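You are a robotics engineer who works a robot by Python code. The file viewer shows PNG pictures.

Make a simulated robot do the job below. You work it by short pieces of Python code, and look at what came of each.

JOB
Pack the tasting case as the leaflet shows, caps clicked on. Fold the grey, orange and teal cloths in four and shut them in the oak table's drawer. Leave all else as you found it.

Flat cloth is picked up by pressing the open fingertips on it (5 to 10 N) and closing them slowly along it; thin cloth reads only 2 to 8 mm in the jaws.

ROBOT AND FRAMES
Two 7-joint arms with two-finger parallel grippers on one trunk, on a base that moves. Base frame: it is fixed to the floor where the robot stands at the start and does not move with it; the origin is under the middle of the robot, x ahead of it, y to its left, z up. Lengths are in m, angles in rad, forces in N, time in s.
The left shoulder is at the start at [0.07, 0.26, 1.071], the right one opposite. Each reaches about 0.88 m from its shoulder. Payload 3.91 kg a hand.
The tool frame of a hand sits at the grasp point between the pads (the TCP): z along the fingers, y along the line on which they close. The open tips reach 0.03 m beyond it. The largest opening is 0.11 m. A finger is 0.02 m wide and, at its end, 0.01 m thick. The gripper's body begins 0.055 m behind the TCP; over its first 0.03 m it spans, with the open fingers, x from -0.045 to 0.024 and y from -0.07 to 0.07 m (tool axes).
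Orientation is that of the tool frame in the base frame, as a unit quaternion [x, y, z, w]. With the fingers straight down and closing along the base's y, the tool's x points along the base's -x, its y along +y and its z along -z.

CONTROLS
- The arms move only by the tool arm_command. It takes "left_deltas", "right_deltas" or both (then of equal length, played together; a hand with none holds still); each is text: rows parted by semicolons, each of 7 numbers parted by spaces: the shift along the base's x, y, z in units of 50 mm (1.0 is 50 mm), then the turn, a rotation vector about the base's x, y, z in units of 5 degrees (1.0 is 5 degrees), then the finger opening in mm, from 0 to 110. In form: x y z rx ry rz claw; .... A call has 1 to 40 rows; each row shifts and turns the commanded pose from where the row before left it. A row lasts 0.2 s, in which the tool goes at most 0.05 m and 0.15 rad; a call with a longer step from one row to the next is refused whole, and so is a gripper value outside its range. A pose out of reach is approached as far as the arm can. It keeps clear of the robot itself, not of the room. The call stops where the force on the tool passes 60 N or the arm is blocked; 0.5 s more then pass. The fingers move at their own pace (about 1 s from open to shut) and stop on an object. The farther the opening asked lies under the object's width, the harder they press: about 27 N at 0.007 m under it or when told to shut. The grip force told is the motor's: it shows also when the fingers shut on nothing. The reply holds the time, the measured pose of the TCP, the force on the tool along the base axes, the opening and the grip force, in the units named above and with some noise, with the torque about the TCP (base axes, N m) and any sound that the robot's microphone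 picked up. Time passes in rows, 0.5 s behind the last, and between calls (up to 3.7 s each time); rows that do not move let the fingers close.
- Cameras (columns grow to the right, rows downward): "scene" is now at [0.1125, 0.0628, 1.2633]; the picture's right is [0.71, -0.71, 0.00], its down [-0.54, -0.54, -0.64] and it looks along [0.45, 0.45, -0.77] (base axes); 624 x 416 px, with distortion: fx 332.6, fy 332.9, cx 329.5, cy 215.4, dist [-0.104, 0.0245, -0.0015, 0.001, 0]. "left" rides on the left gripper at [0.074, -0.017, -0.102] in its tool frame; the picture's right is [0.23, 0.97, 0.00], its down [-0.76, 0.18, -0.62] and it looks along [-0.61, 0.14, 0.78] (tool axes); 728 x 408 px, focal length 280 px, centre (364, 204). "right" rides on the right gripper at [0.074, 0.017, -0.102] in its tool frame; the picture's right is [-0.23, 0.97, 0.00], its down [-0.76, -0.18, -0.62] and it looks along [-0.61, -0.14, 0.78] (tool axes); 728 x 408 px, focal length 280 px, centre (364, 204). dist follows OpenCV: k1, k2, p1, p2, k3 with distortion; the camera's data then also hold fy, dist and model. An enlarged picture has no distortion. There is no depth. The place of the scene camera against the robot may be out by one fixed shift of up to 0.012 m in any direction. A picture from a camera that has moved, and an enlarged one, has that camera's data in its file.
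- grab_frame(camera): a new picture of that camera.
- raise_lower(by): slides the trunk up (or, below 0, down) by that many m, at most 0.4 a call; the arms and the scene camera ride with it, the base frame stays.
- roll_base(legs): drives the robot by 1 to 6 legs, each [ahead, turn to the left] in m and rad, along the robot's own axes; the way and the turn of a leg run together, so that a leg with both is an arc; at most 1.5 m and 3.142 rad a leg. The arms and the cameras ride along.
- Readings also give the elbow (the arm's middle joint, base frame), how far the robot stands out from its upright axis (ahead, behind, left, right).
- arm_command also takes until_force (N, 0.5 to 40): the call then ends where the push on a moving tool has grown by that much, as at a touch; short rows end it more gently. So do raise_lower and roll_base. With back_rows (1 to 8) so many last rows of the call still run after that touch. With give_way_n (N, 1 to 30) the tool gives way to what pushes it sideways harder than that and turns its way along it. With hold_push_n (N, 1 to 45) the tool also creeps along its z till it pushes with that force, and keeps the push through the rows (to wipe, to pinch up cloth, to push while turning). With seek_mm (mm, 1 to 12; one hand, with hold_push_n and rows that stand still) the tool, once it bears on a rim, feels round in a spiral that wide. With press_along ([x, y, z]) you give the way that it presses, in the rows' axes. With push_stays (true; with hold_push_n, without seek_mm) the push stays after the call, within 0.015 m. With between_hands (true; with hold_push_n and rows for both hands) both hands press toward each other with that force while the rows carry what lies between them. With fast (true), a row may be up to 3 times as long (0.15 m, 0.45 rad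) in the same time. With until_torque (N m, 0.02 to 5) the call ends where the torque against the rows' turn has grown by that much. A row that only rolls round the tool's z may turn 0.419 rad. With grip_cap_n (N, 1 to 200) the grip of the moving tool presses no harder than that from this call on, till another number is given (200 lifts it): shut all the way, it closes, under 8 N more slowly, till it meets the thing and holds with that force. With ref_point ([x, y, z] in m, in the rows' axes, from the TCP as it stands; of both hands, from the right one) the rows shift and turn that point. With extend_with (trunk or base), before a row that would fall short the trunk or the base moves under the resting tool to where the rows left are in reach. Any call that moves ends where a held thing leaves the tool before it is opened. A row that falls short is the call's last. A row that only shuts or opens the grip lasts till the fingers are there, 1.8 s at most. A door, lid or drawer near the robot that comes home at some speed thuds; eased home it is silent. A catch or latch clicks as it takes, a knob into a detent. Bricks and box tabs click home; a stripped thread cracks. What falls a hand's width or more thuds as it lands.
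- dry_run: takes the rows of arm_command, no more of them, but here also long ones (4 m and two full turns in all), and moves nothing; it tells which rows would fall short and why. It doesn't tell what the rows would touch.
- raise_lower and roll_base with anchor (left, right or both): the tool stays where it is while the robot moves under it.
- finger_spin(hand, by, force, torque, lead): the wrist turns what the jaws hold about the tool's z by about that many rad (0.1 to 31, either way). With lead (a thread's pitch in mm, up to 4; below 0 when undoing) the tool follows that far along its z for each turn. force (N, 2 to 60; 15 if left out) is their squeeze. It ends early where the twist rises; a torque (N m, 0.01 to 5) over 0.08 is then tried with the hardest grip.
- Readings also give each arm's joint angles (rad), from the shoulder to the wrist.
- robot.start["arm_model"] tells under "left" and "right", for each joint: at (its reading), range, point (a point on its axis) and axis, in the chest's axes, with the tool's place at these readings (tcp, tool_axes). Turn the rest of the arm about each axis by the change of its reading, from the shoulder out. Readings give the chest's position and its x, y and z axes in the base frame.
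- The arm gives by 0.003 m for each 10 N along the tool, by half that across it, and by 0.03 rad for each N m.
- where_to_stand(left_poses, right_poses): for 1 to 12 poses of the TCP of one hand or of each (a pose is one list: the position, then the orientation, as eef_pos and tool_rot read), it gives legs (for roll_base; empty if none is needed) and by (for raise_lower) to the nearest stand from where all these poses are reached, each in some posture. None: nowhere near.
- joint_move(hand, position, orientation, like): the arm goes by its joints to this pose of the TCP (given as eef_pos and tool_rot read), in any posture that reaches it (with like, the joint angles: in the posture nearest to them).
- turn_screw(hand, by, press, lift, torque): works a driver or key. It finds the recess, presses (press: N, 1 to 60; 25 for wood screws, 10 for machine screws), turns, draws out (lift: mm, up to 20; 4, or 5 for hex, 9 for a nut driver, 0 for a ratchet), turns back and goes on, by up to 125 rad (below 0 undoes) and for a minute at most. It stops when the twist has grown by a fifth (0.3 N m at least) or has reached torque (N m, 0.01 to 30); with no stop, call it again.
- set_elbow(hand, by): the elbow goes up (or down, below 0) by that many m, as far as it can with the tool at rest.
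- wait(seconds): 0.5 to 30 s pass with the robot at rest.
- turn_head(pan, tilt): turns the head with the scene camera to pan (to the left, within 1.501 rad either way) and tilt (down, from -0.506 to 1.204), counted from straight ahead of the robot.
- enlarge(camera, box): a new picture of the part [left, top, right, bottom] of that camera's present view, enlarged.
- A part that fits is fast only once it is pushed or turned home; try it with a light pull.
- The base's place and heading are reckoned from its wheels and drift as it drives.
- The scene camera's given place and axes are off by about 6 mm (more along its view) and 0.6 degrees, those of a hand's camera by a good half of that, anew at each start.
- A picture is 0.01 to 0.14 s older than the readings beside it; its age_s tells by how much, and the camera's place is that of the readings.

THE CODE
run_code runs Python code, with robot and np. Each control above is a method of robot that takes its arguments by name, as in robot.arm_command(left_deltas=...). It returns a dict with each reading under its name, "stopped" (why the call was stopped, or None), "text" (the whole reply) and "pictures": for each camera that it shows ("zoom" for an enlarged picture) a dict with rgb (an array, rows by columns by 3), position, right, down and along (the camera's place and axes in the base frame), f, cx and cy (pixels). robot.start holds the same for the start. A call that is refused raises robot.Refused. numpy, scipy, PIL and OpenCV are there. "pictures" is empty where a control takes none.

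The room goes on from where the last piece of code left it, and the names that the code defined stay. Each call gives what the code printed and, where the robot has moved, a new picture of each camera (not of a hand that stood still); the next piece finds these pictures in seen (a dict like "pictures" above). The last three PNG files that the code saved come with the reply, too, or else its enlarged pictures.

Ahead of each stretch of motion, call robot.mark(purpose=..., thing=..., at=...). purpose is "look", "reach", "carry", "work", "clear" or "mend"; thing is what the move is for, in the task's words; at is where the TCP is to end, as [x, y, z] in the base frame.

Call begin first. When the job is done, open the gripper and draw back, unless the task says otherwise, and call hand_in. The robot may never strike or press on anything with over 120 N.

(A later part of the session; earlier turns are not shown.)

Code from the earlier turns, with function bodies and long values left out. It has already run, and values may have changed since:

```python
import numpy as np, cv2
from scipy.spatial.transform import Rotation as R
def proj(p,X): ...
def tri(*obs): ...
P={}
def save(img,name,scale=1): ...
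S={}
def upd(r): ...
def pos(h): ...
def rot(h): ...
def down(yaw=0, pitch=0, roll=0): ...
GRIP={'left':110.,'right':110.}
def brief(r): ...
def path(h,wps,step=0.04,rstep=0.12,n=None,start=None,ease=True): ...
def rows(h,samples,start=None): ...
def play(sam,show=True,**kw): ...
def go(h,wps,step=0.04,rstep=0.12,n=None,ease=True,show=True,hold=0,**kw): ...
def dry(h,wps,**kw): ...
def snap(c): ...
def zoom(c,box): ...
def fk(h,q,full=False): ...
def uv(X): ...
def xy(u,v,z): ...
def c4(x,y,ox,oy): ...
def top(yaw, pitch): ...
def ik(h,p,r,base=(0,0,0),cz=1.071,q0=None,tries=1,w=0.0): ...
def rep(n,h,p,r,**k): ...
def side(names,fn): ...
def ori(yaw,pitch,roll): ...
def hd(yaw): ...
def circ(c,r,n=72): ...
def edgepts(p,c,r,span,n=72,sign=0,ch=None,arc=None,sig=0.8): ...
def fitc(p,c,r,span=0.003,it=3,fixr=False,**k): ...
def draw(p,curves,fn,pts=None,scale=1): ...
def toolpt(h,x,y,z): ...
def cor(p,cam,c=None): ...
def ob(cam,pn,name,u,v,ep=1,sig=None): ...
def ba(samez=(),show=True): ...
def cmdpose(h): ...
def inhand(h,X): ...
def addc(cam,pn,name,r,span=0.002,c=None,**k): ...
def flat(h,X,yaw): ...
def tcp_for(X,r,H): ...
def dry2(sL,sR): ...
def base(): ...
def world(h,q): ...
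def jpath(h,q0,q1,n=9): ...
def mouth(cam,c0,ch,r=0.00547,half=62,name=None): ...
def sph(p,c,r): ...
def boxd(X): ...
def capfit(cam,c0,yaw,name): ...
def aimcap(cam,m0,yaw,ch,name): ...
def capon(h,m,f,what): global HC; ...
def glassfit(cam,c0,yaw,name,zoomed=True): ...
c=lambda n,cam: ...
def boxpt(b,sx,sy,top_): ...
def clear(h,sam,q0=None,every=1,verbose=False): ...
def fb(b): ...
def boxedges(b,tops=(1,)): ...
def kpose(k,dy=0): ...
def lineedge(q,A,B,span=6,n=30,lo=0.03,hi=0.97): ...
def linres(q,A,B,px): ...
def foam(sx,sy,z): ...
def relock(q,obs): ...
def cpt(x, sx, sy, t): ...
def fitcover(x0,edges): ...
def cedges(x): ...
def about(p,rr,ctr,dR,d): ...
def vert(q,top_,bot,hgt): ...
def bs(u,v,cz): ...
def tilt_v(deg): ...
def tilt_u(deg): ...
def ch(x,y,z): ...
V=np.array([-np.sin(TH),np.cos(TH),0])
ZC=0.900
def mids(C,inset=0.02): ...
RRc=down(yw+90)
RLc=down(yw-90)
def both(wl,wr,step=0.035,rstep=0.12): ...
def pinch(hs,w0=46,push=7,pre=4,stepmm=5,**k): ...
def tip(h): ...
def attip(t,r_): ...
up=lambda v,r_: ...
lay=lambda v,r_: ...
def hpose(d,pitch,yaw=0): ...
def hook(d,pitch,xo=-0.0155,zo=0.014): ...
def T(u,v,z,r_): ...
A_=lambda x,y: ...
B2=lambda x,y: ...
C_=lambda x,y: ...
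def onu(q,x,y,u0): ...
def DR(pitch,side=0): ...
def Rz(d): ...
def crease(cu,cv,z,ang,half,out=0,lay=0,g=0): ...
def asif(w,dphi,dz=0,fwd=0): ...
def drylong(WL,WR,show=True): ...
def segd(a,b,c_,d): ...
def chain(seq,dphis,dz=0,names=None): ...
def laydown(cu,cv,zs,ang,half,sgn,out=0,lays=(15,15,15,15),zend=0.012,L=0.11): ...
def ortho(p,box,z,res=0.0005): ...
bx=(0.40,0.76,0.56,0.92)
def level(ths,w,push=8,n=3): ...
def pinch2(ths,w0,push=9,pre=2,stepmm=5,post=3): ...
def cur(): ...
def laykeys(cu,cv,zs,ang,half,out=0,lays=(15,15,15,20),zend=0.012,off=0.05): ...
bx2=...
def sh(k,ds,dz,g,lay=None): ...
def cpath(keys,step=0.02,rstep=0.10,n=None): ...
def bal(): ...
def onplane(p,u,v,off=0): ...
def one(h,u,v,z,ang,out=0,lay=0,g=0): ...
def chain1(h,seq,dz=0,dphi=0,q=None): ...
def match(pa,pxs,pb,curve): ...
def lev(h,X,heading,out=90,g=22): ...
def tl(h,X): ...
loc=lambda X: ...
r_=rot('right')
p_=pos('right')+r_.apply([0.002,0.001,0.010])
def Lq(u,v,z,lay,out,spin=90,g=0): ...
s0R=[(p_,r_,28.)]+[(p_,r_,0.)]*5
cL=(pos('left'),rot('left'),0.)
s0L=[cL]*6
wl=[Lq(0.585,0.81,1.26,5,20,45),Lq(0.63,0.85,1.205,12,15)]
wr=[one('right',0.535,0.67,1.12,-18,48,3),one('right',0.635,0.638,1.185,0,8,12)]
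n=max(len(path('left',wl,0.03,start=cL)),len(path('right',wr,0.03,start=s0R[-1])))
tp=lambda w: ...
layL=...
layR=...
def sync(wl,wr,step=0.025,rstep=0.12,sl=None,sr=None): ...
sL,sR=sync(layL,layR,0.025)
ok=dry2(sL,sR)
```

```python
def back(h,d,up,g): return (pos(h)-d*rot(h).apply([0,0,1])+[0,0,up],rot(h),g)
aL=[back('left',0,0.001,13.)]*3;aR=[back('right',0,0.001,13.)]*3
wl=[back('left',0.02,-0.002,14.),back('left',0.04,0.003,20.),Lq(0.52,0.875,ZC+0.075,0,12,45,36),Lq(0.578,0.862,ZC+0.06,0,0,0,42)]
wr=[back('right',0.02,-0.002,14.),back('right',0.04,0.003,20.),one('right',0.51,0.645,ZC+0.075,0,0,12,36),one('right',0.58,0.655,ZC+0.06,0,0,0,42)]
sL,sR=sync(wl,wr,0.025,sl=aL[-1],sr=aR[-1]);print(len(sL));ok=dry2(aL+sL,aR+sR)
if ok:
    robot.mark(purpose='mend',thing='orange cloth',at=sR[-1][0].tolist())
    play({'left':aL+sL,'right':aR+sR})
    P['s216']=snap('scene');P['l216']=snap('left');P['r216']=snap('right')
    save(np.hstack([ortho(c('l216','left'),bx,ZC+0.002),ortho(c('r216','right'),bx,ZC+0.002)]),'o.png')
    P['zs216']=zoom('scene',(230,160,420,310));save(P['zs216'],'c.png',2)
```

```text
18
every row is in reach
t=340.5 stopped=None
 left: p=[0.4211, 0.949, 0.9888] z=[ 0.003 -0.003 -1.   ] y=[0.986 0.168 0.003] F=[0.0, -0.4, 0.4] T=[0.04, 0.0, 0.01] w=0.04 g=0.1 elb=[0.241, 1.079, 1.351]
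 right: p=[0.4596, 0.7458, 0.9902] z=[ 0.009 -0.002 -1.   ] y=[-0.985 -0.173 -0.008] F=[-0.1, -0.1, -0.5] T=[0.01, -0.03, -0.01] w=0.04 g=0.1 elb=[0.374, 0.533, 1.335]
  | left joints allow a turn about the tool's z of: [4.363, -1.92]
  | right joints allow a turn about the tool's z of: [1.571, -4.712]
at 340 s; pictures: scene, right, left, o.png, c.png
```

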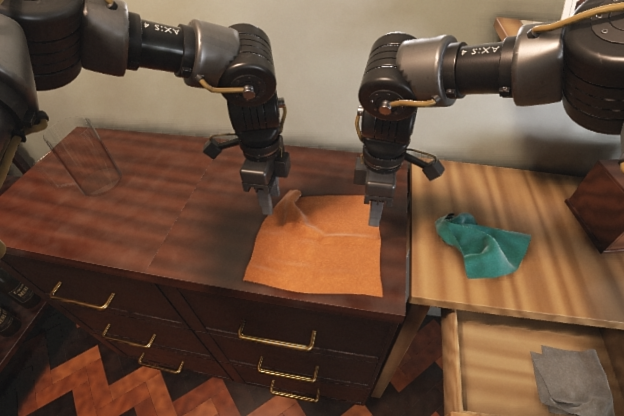

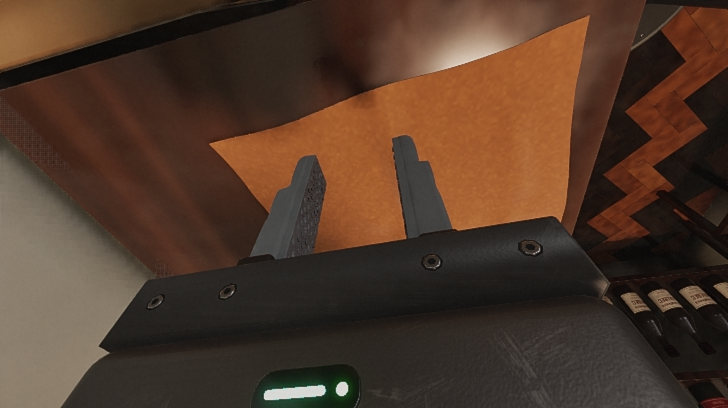

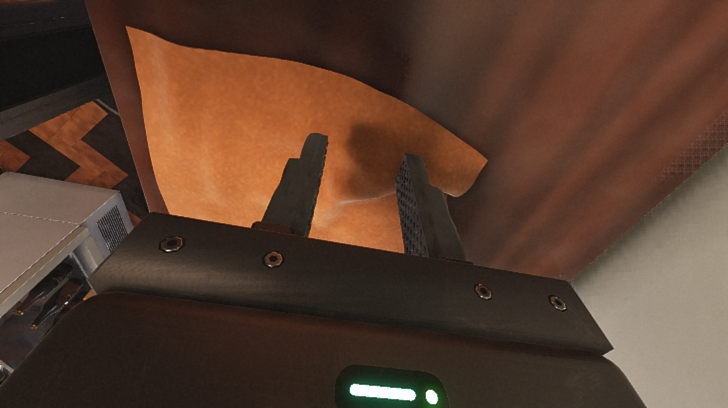

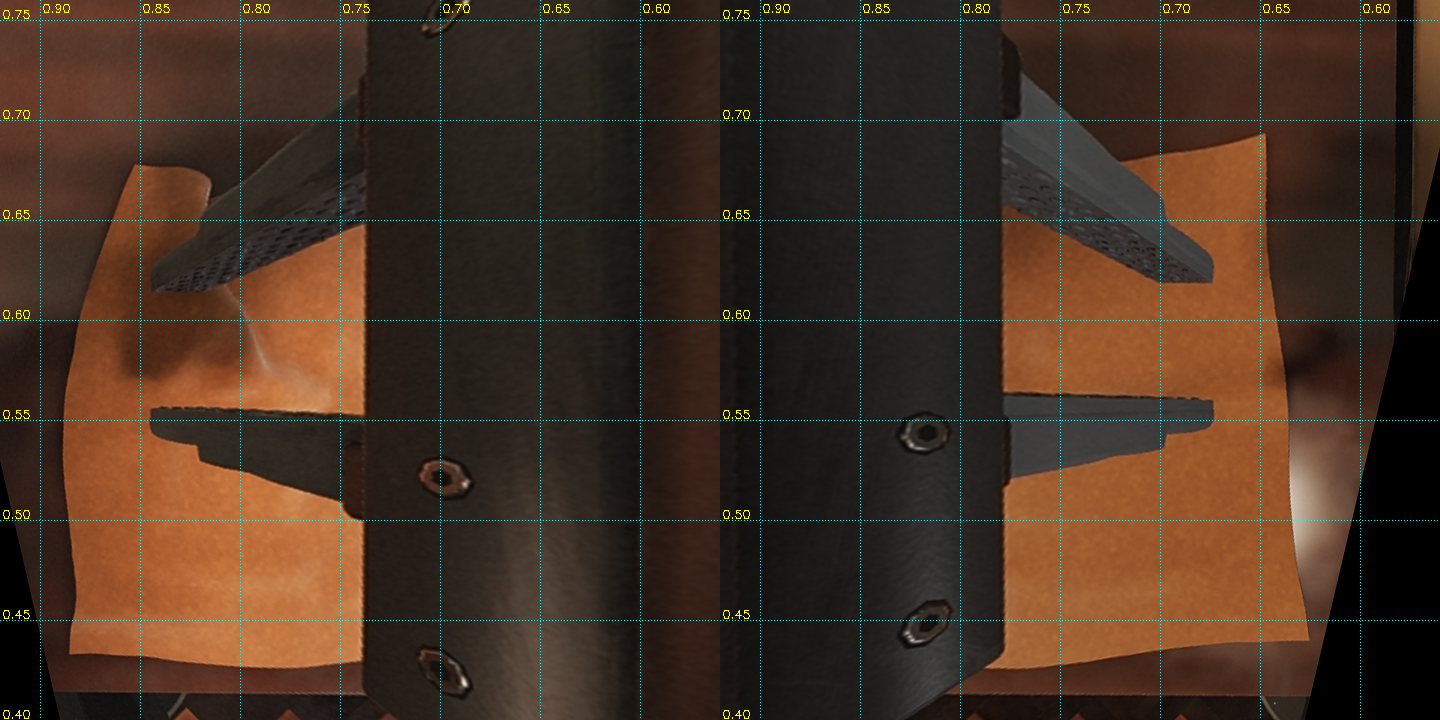

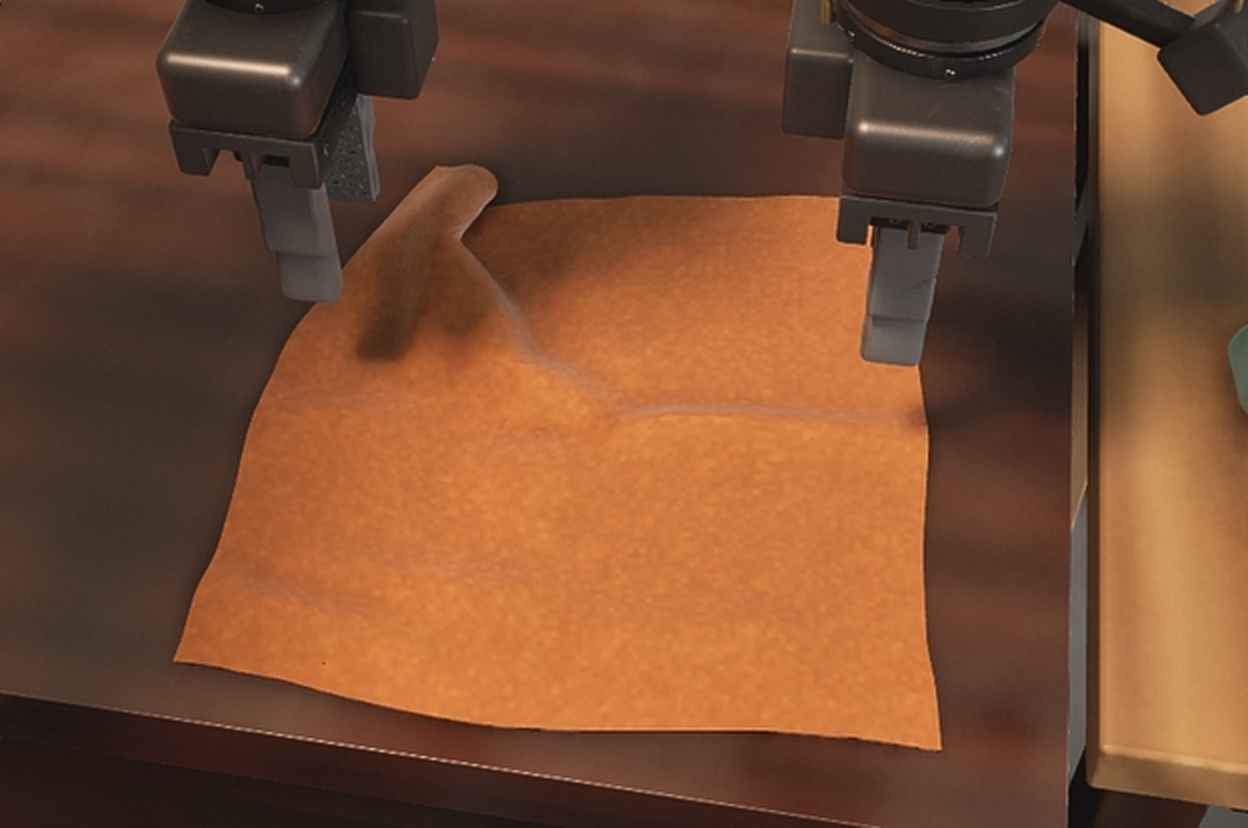

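```python
pL=(0.561,0.866);pR=(0.568,0.659)
sL,sR=sync([T(*pL,ZC+0.025,RLc)+(42,),T(*pL,ZC+0.005,RLc)+(42,)],[T(*pR,ZC+0.025,Rz(3)*RRc)+(42,),T(*pR,ZC+0.005,Rz(3)*RRc)+(42,)],step=0.018)
robot.mark(purpose='reach',thing='orange cloth',at=sR[-1][0].tolist())
play({'left':sL,'right':sR},show=False)
T0={h:np.array(S[h+'_ft_torque']) for h in('left','right')}
def press(tg,ths,w,push=8,n=5):
    sam={}
    for h,th in ths.items():
        r0=tg[h][1];x=r0.apply([1,0,0]);r_=R.from_rotvec(x*np.sign(x@V)*th)*r0
        sam[h]=[(attip(tip(h),r_)[0],r_,float(w))]*n
    play(sam,show=False,hold_push_n=push);bal()
press({'left':sL[-1],'right':sR[-1]},{'left':0.004,'right':0.008},42)
```

```text
left F [-0.2  0.4  8.6] T about crease -0.12 centre of pressure (far +) 0.0144 tip [0.5604 0.8653 0.9013] y.z -0.0023
right F [ 0.7 -0.2  8.2] T about crease -0.167 centre of pressure (far +) 0.018 tip [0.5672 0.6589 0.9016] y.z 0.0059
at 344 s; pictures: scene, right, left
```

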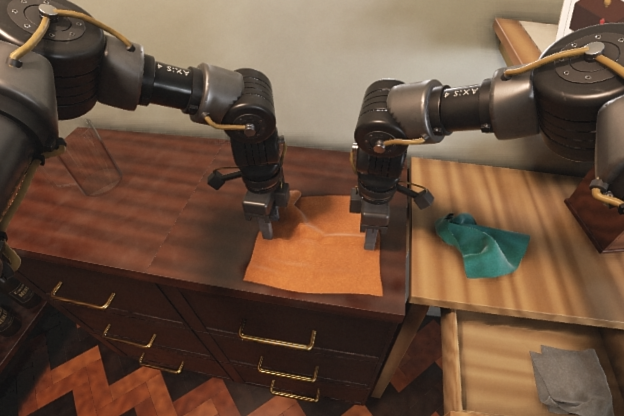

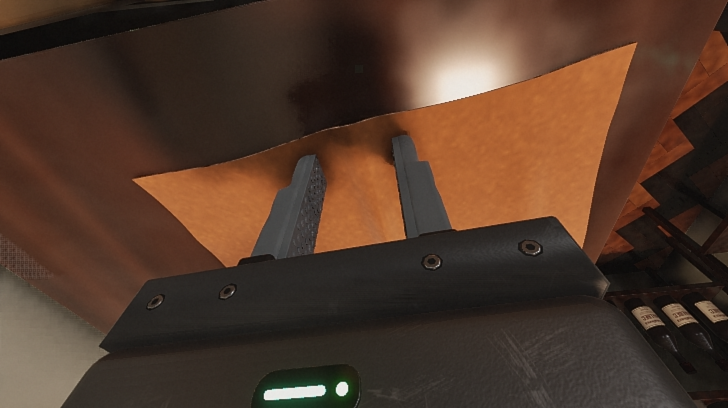

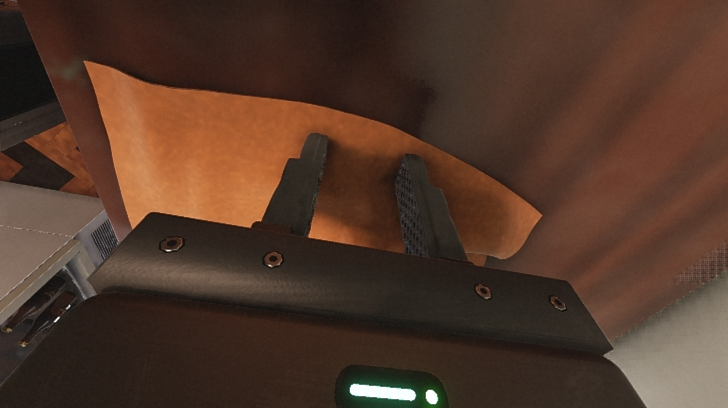

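```python
pinch2({'left':-0.005,'right':-0.007},42,push=9,pre=3)
P['l217']=snap('left');P['r217']=snap('right')
save(np.hstack([ortho(c('l217','left'),bx,ZC+0.002),ortho(c('r217','right'),bx,ZC+0.002)]),'o.png')
```

```text
t=352.5 stopped=None
 left: p=[0.4037, 0.9486, 0.9319] z=[-0.003  0.003 -1.   ] y=[ 0.985  0.172 -0.003] F=[1.4, -0.5, 9.5] T=[0.06, -0.07, 0.0] w=0.0024 g=27.1 elb=[0.248, 1.086, 1.311]
 right: p=[0.4445, 0.7464, 0.9315] z=[ 0.    -0.003 -1.   ] y=[-0.975 -0.222  0.   ] F=[-1.8, -1.0, 8.5] T=[-0.05, 0.04, -0.02] w=0.0059 g=3.0 elb=[0.378, 0.5409, 1.297]
  | left joints allow a turn about the tool's z of: [4.363, -1.92]
  | right joints allow a turn about the tool's z of: [1.745, -4.712]
at 353 s; pictures: scene, right, left, o.png
```

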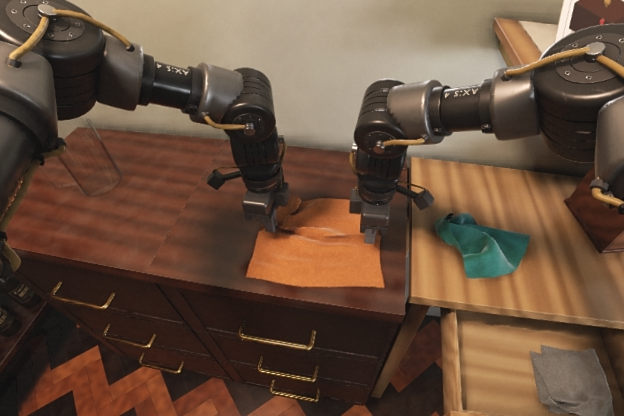

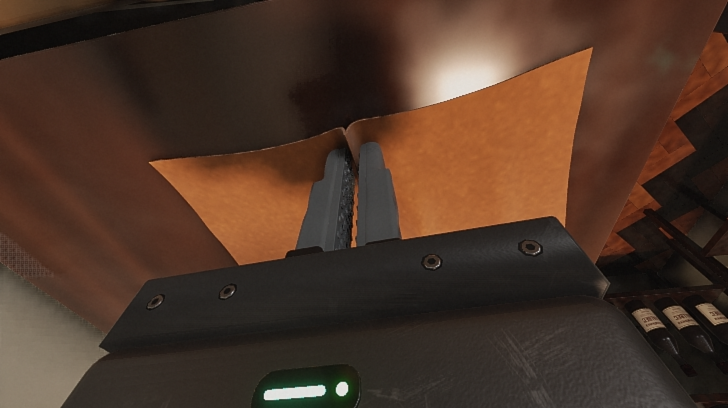

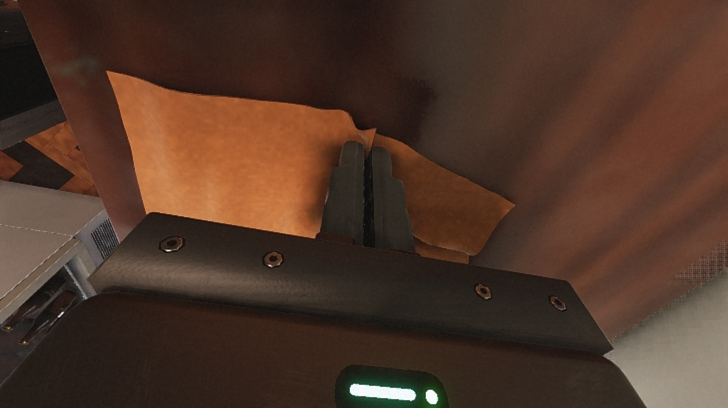

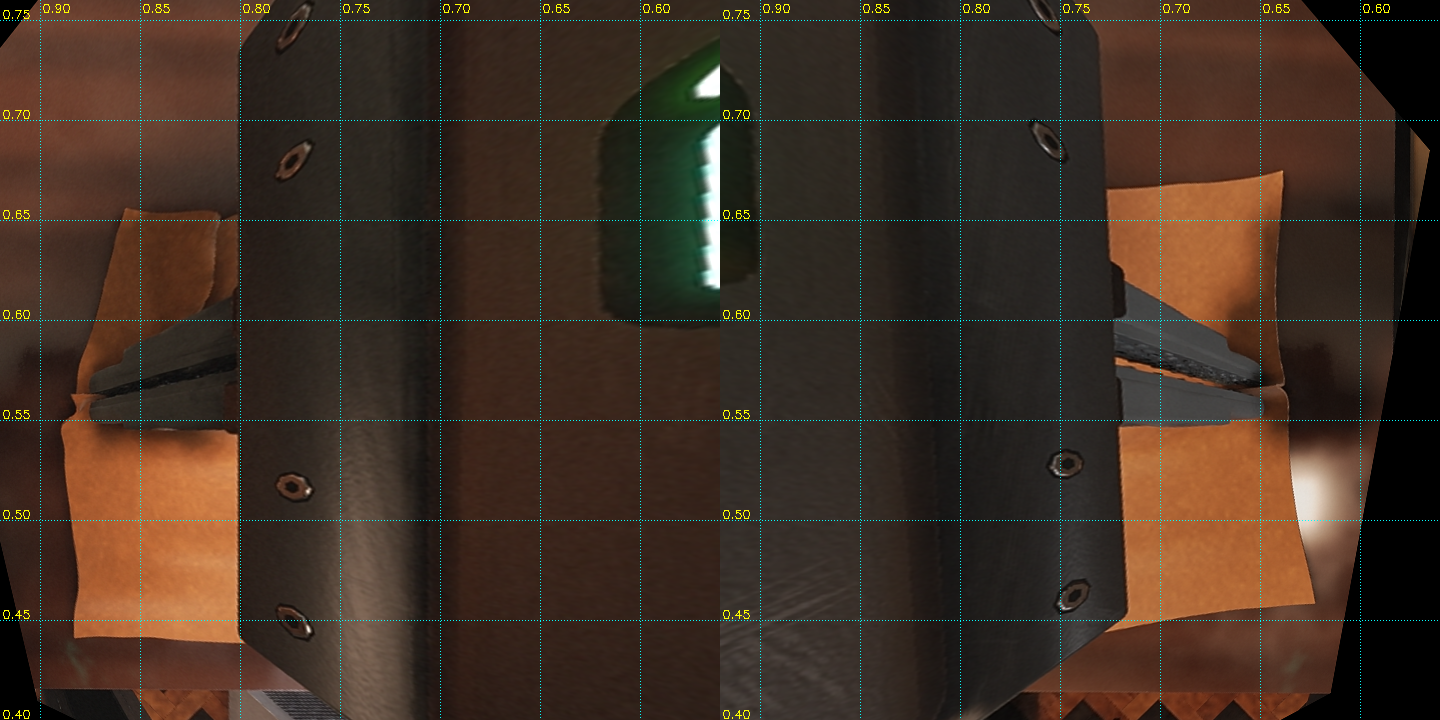

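```python
r=play({'right':[(pos('right'),rot('right'),0.)]*3});print(r['text'])
```

```text
t=353.2 stopped=None
 left: p=[0.4037, 0.9486, 0.9319] z=[-0.003  0.003 -1.   ] y=[ 0.985  0.172 -0.003] F=[1.4, -0.7, 9.3] T=[0.07, -0.08, 0.0] w=0.0024 g=26.7 elb=[0.248, 1.086, 1.311]
 right: p=[0.4445, 0.7464, 0.9316] z=[ 0.    -0.003 -1.   ] y=[-0.975 -0.222  0.   ] F=[-1.7, -0.8, 7.7] T=[-0.07, 0.03, -0.02] w=0.0059 g=3.0 elb=[0.378, 0.5409, 1.297]
  | right joints allow a turn about the tool's z of: [1.745, -4.712]
clock: 353.2
left_eef_pos: [0.4037, 0.9486, 0.9319]
left_tool_rot: [0.643, 0.765, 0.0, -0.002]
left_ft_force: [1.4, -0.7, 9.3]
left_mean force: [1.53, -0.6, 9.13]
left_ft_torque: [0.07, -0.08, 0.0]
left_gripper_width: 0.0024
left_grasp_force: 26.7
left_joint angles: [1.785, 0.298, -2.19, 1.583, -1.016, 0.201, 1.23]
left_elbow: [0.248, 1.086, 1.311]
right_eef_pos: [0.4445, 0.7464, 0.9316]
right_tool_rot: [0.782, -0.624, 0.001, 0.001]
right_ft_force: [-1.7, -0.8, 7.7]
right_mean force: [-1.82, -0.99, 7.77]
right_ft_torque: [-0.07, 0.03, -0.02]
right_gripper_width: 0.0059
right_grasp_force: 3.0
right_joint angles: [1.738, -0.054, -2.122, 1.349, -1.058, 0.283, 1.424]
right_elbow: [0.378, 0.5409, 1.297]
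right joints allow a turn about the tool's z of: [1.745, -4.712]
trunk travel left (down, up): [-0.76, 0.18]
robot x, y, heading: [-0.1026, 0.6482, 0.217]
stands out: [0.61, 0.28, 0.43, 0.32]
chest position: [-0.1027, 0.652, 1.2501]
chest axes: [[0.9763, 0.2163, 0.0015], [-0.2163, 0.9763, 0.0003], [-0.0014, -0.0006, 1.0]]
head pan, tilt: [0.119, 0.85]
at 353 s; pictures: scene
```

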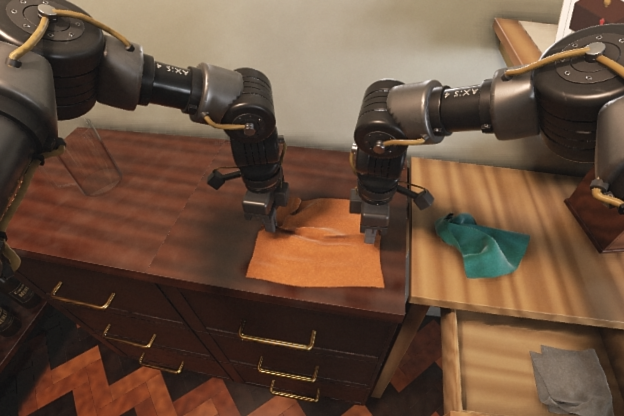

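```python
r=play({'right':[(pos('right'),rot('right'),0.)]*3},grip_cap_n=30)
```

```text
t=353.9 stopped=None
 left: p=[0.4037, 0.9486, 0.9319] z=[-0.003  0.003 -1.   ] y=[ 0.985  0.172 -0.003] F=[1.6, -0.5, 9.1] T=[0.04, -0.08, 0.0] w=0.0024 g=27.3 elb=[0.248, 1.086, 1.311]
 right: p=[0.4445, 0.7464, 0.9316] z=[ 0.    -0.003 -1.   ] y=[-0.975 -0.222  0.   ] F=[-1.7, -0.9, 7.8] T=[-0.05, 0.03, -0.02] w=0.0059 g=3.6 elb=[0.378, 0.5409, 1.297]
  | right joints allow a turn about the tool's z of: [1.745, -4.712]
at 354 s; pictures: scene
```

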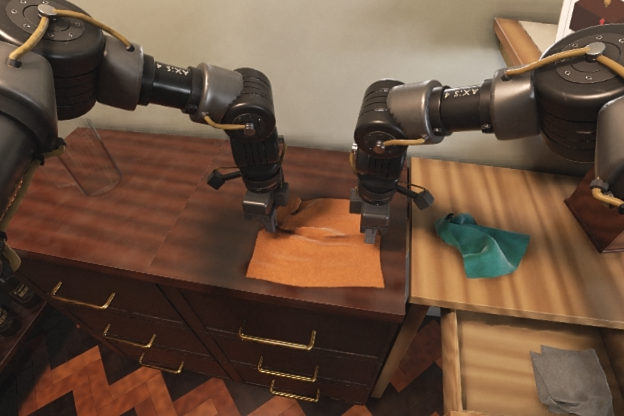

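```python
w=(pos('right'),rot('right'))
r=play({'right':[w+(13.,)]+[w+(0.,)]*3},grip_cap_n=200)
P['r218']=snap('right');save(ortho(c('r218','right'),bx,ZC+0.002),'o.png')
```

```text
t=356.6 stopped=None
 left: p=[0.4037, 0.9485, 0.9318] z=[-0.     0.006 -1.   ] y=[0.985 0.172 0.   ] F=[0.0, 0.8, 11.1] T=[0.1, -0.02, -0.01] w=0.0024 g=27.2 elb=[0.248, 1.085, 1.312]
 right: p=[0.445, 0.7466, 0.9317] z=[ 0.001 -0.006 -1.   ] y=[-0.975 -0.222  0.001] F=[-1.1, -0.5, 3.2] T=[-0.02, -0.01, -0.02] w=0.0022 g=26.7 elb=[0.378, 0.5409, 1.297]
  | right joints allow a turn about the tool's z of: [1.745, -4.712]
at 357 s; pictures: scene, right, o.png
```

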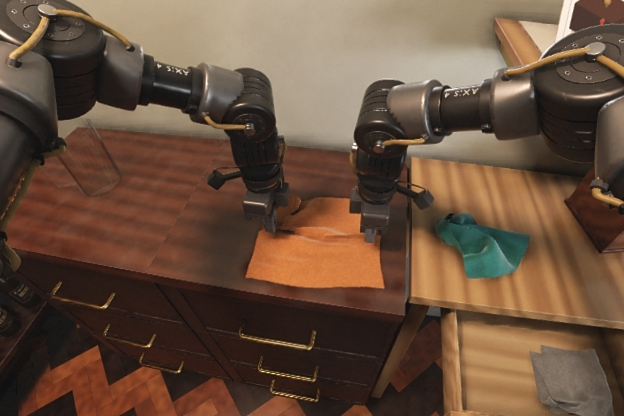

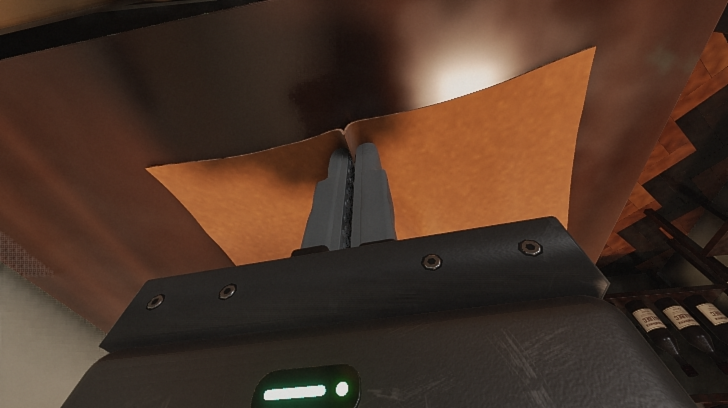

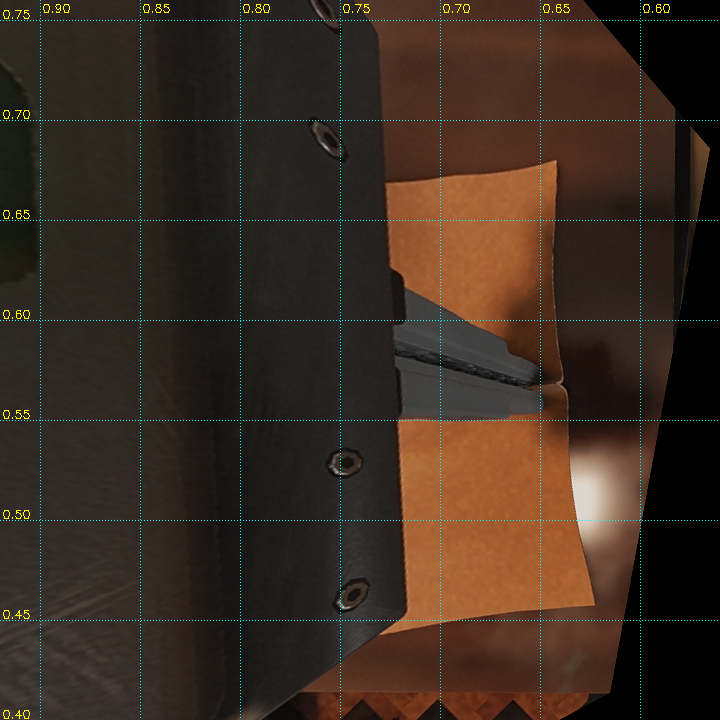

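```python
k0=cur();print(np.round(k0,4));hf=0.1068
LK=laykeys(0.578,0.738,ZC,-50,hf)
keys=[k0+[0,0,0],[k0[0],k0[1],ZC+0.07,k0[3],0.105,0,0,0],[k0[0]+0.005,k0[1]-0.012,ZC+0.135,-8,hf,0,3,0],[0.605,0.705,ZC+0.148,-35,hf,0,10,0],LK[0]]
sL,sR=cpath(keys,step=0.025)
ok=dry2(sL,sR)
if ok:
    robot.mark(purpose='work',thing='orange cloth',at=crease(*LK[-1])[1][0].tolist())
    play({'left':sL,'right':sR})
    P['z219']=zoom('scene',(300,120,450,270));save(P['z219'],'z.png')
```

```text
[0.5638 0.762  0.9018 1.6511 0.1032]
every row is in reach
t=361.2 stopped=None
 left: p=[0.5739, 0.8554, 1.0596] z=[ 0.194 -0.168 -0.967] y=[ 0.738 -0.625  0.256] F=[-1.2, -1.2, 0.1] T=[0.0, 0.0, 0.02] w=0.0024 g=26.5 elb=[0.275, 0.958, 1.351]
 right: p=[0.4371, 0.6915, 1.0595] z=[ 0.198 -0.159 -0.967] y=[-0.737  0.626 -0.254] F=[0.6, 1.1, -0.1] T=[0.02, -0.08, 0.04] w=0.0022 g=26.9 elb=[0.356, 0.514, 1.405]
  | left joints allow a turn about the tool's z of: [3.491, -3.491]
  | right joints allow a turn about the tool's z of: [0.524, -5.585]
at 362 s; pictures: scene, right, left, z.png
```

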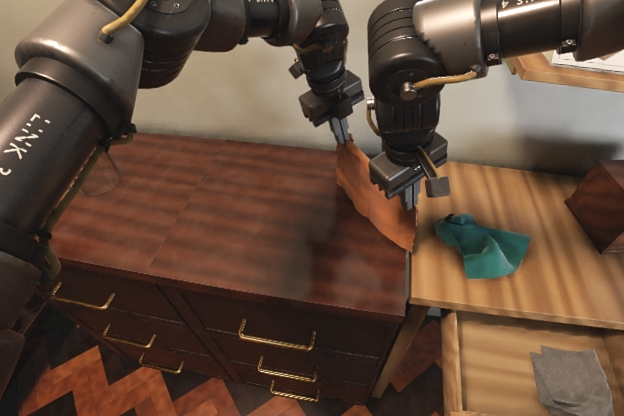

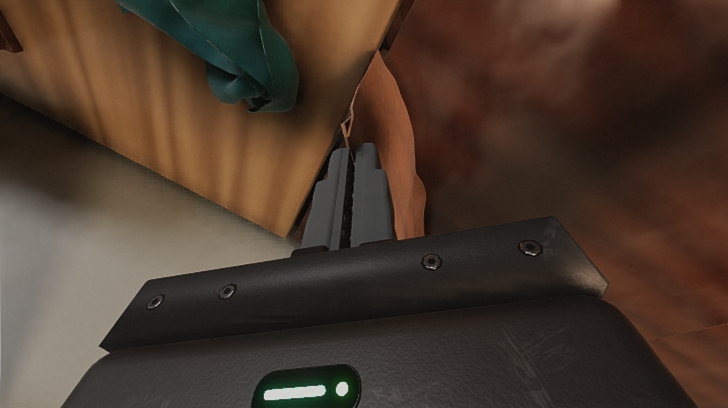

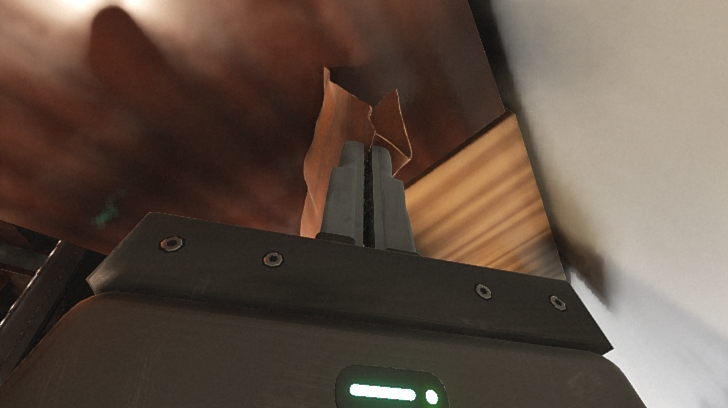

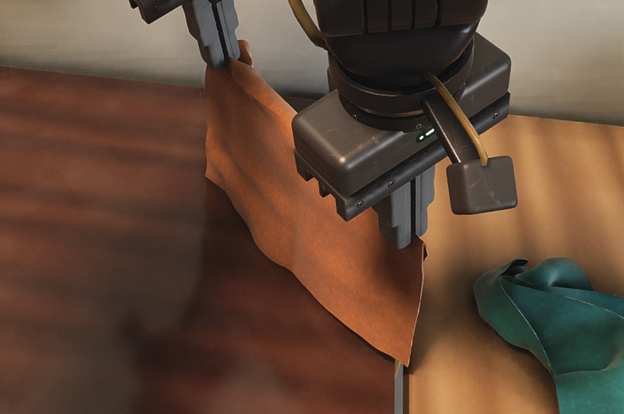

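```python
LK2=laykeys(0.578,0.742,ZC,-50,hf-0.0005)
LK2[1][2]+=0.003
s2L,s2R=cpath([LK[0]]+LK2[1:],step=0.02)
ok=dry2(s2L,s2R)
if ok:
    play({'left':s2L,'right':s2R})
    P['l220']=snap('left');P['r220']=snap('right')
    save(np.hstack([ortho(c('l220','left'),bx2,ZC+0.003),ortho(c('r220','right'),bx2,ZC+0.003)]),'o.png')
```

```text
every row is in reach
t=364.6 stopped=None
 left: p=[0.4642, 0.9508, 0.9392] z=[ 0.261 -0.216 -0.941] y=[ 0.718 -0.608  0.338] F=[-1.1, -1.3, 0.4] T=[0.05, 0.01, 0.01] w=0.0024 g=26.8 elb=[0.223, 1.132, 1.296]
 right: p=[0.3274, 0.7874, 0.9402] z=[ 0.264 -0.218 -0.939] y=[-0.718  0.606 -0.343] F=[0.8, 0.8, 0.1] T=[0.05, -0.03, 0.04] w=0.0022 g=27.2 elb=[0.309, 0.654, 1.32]
  | left joints allow a turn about the tool's z of: [3.316, -2.967]
  | right joints allow a turn about the tool's z of: [0.175, -5.76]
at 365 s; pictures: scene, right, left, o.png
```

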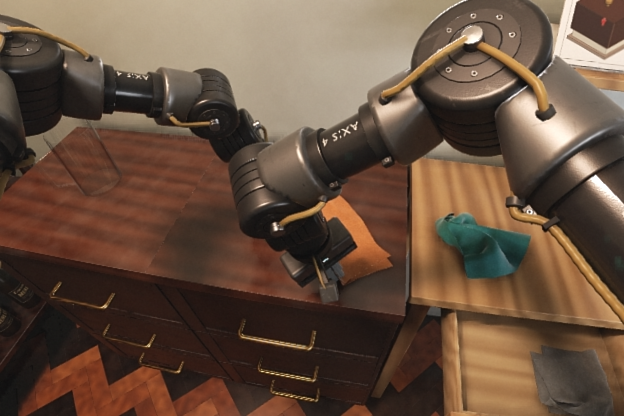

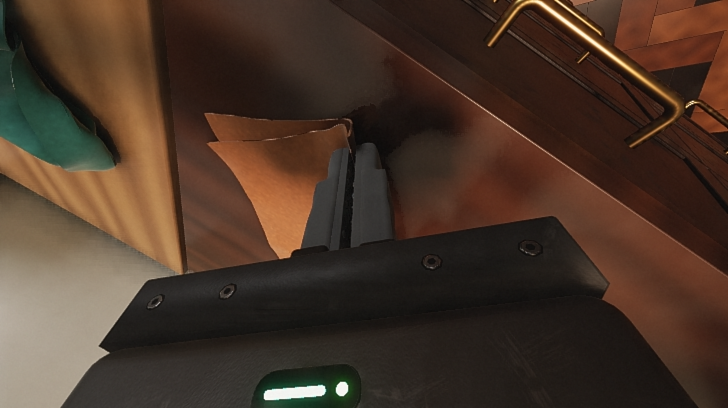

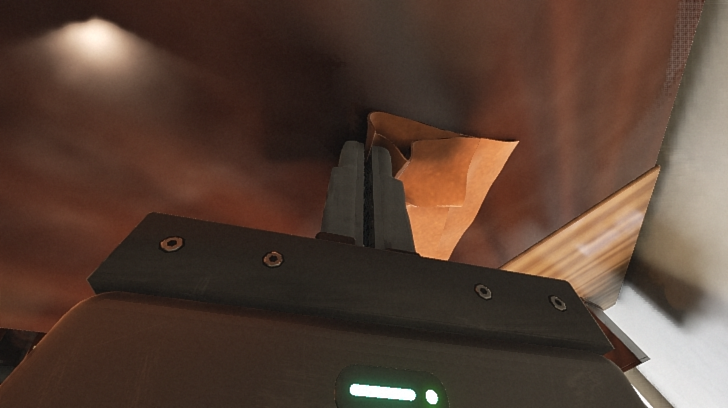

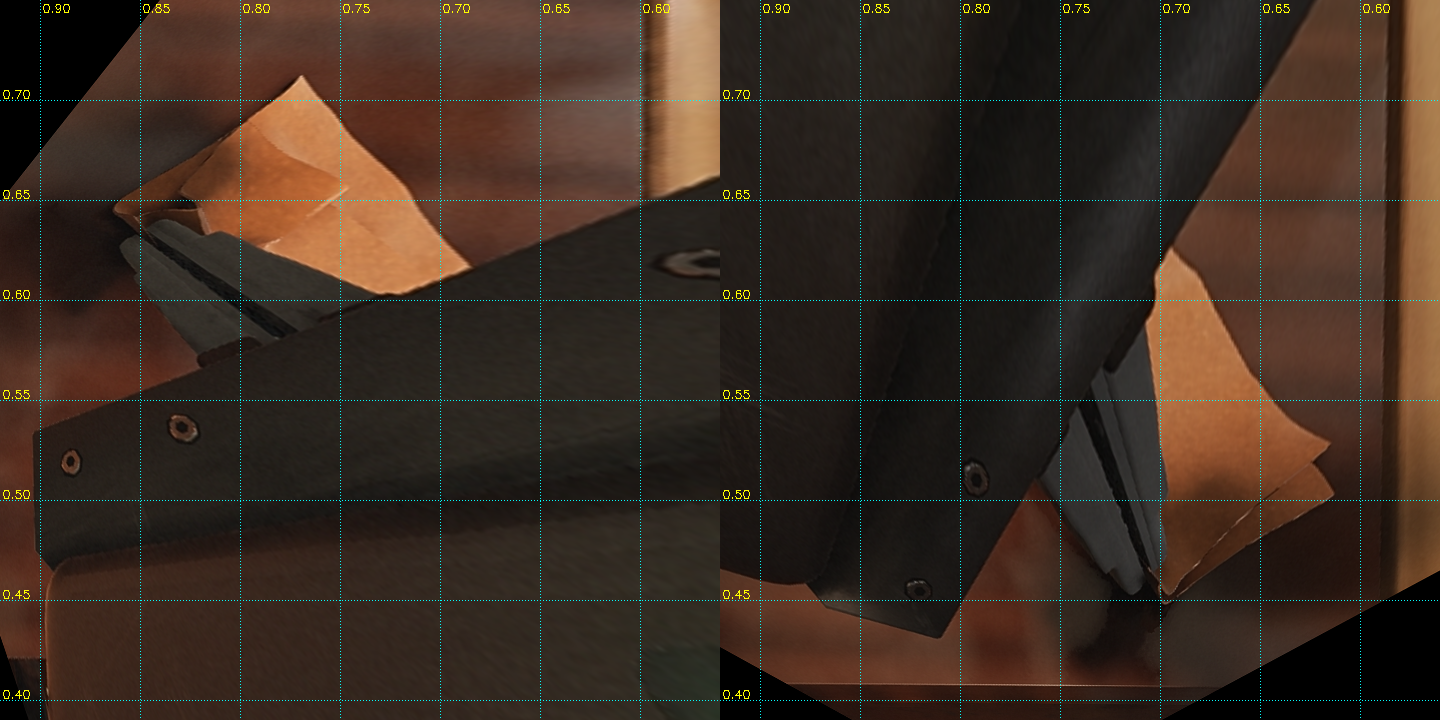

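```python
P['zl220']=zoom('left',(340,90,540,270));save(P['zl220'],'a.png',2)
```

```text
at 365 s; pictures: a.png
```

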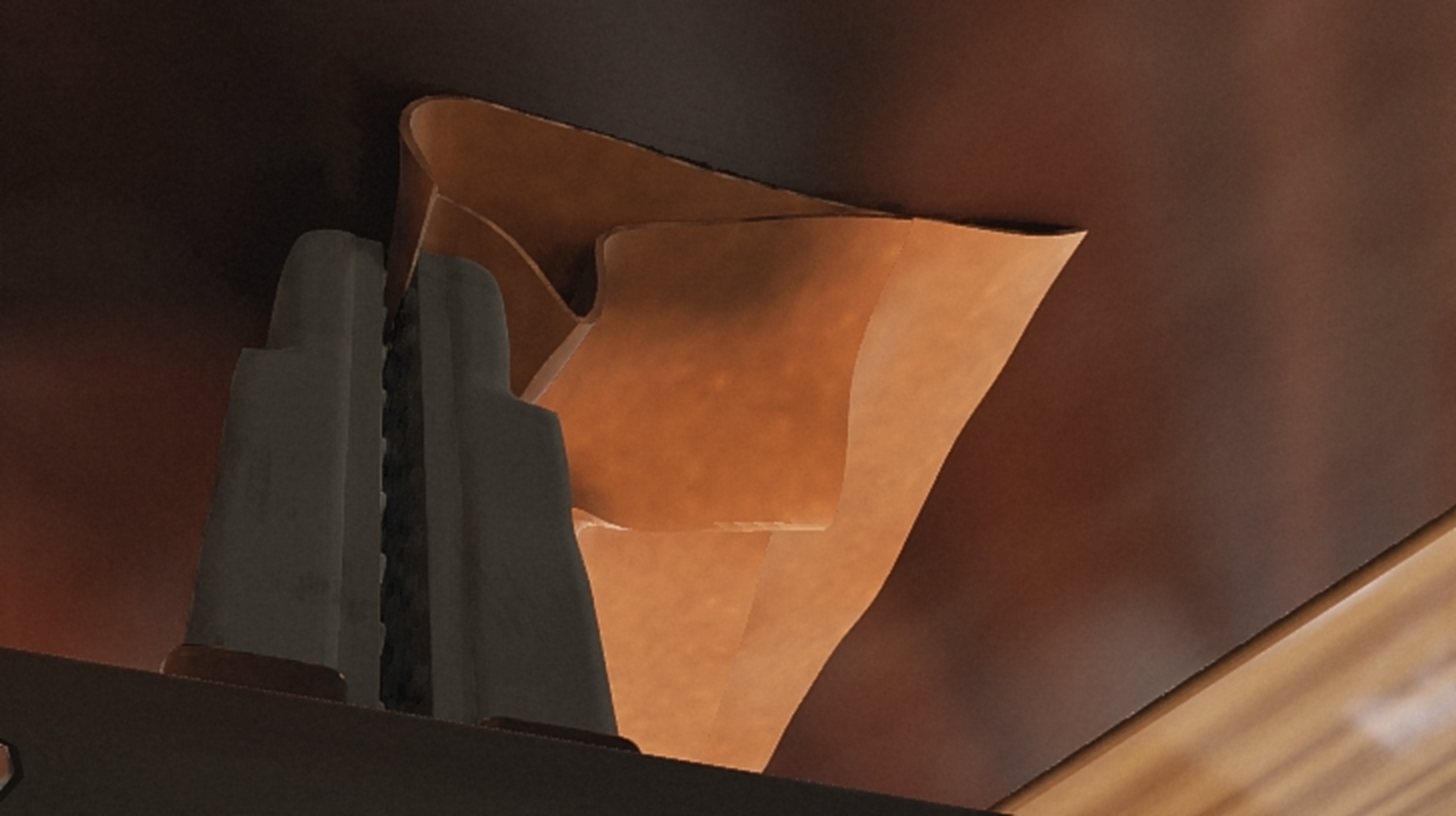

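```python
k=list(LK2[-1])
o=crease(*sh(k,0,0,22));aL,aR=[o[0]]*3,[o[1]]*3
keys=[sh(k,0,0,22),sh(k,0.015,0.02,24,17),sh(k,0.016,0.045,28,12),[0.548,0.775,ZC+0.07,-35,0.10,1,6,34]]
sL,sR=cpath(keys,step=0.03,rstep=0.13)
ok=dry2(aL+sL,aR+sR)
if ok:
    robot.mark(purpose='clear',thing='orange cloth',at=sR[-1][0].tolist())
    play({'left':aL+sL,'right':aR+sR})
    P['l221']=snap('left');P['r221']=snap('right');P['s221']=snap('scene')
    save(np.hstack([ortho(c('l221','left'),bx2,ZC+0.004),ortho(c('r221','right'),bx2,ZC+0.004)]),'o.png')
    P['zl221']=zoom('left',(330,70,550,250));save(P['zl221'],'a.png',1.5)
```

```text
every row is in reach
t=366.9 stopped=None
 left: p=[0.4468, 0.9502, 1.0006] z=[ 0.087 -0.063 -0.994] y=[ 0.898 -0.427  0.106] F=[-0.3, -0.4, 0.2] T=[0.05, -0.03, 0.0] w=0.0324 g=0.0 elb=[0.236, 1.092, 1.348]
 right: p=[0.361, 0.7682, 1.0001] z=[ 0.103 -0.032 -0.994] y=[-0.897  0.429 -0.106] F=[-0.3, -0.3, -0.3] T=[0.04, -0.08, -0.01] w=0.0321 g=0.0 elb=[0.355, 0.561, 1.363]
  | left joints allow a turn about the tool's z of: [3.665, -2.618]
  | right joints allow a turn about the tool's z of: [0.524, -3.665]
at 367 s; pictures: scene, right, left, o.png, a.png
```

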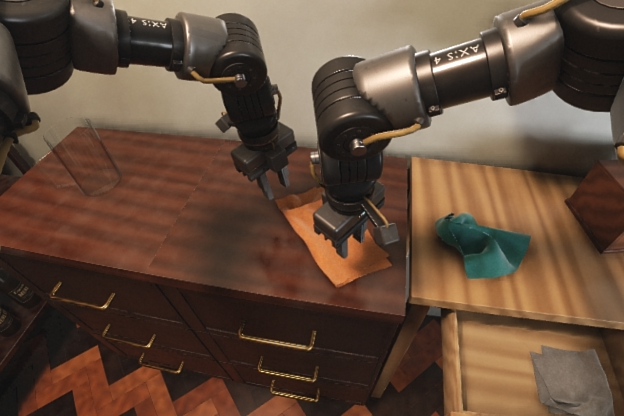

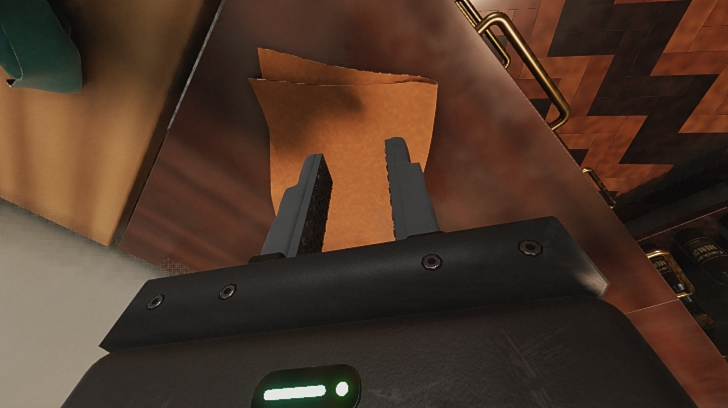

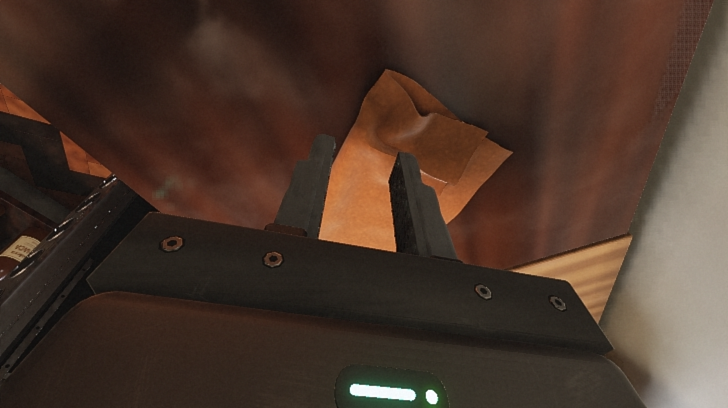

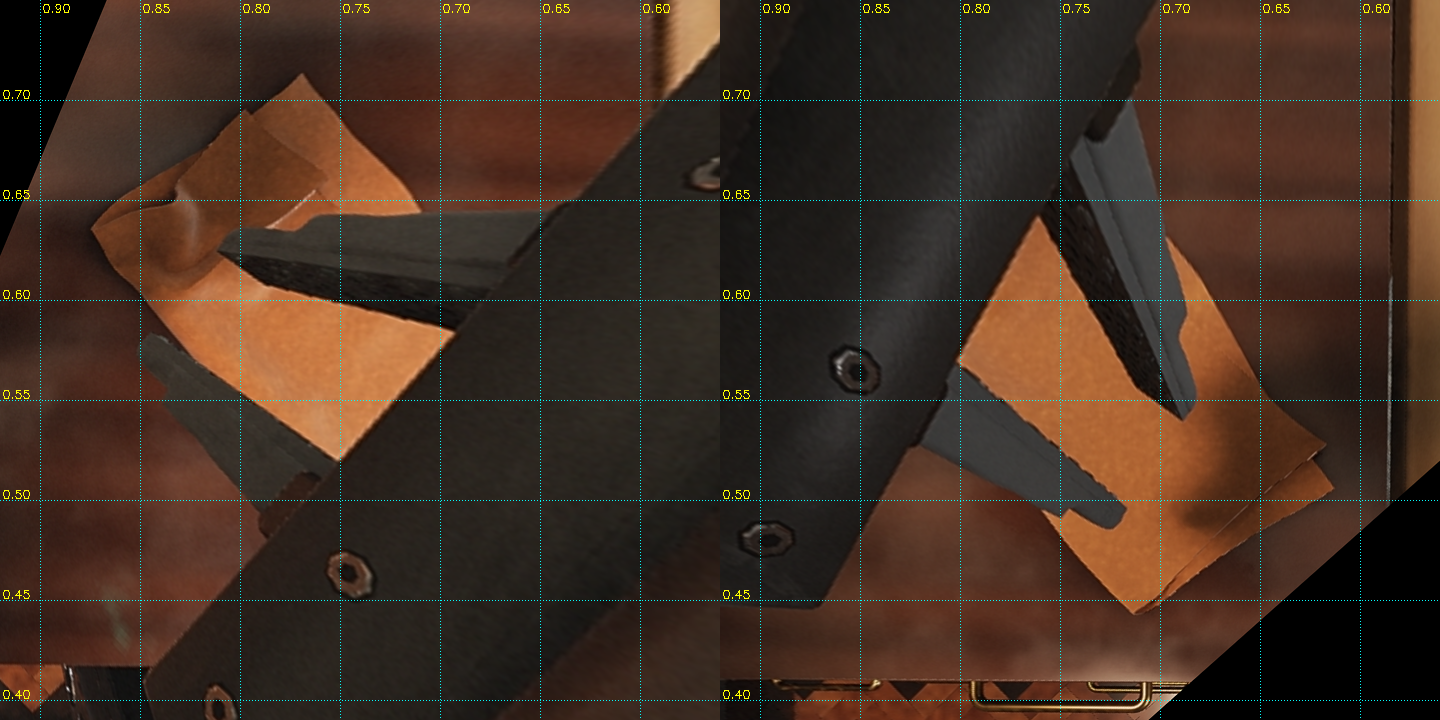

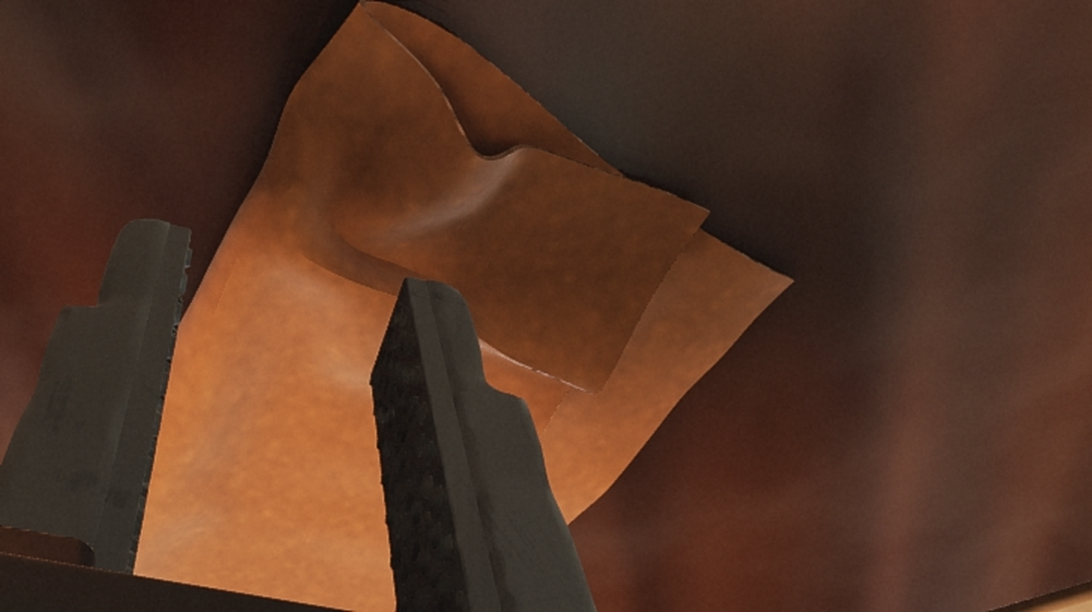

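```python
P['zs221']=zoom('scene',(268,175,338,230));save(P['zs221'],'c.png',2)
zl=c('zl221','left');z0=c('zl220','left')
for n,a,b in(('top corner',(710,213),(913,220)),('crest end',(597,391),(828,528)),('bottom corner',(793,281),(1085,232))):
    X,e=tri((zl,a[0]/1.5,a[1]/1.5),(z0,b[0]/2,b[1]/2));print(n,uv(X).round(3),e,proj(c('zs221','scene'),X).round(0)*2)
```

```text
top corner [0.691 0.801 0.909] [0.0028, 0.0028] [782. 176.]
crest end [0.657 0.773 0.922] [0.0018, 0.0018] [916. 288.]
bottom corner [0.714 0.766 0.901] [0.0006, 0.0006] [1030.  138.]
at 367 s; pictures: c.png
```

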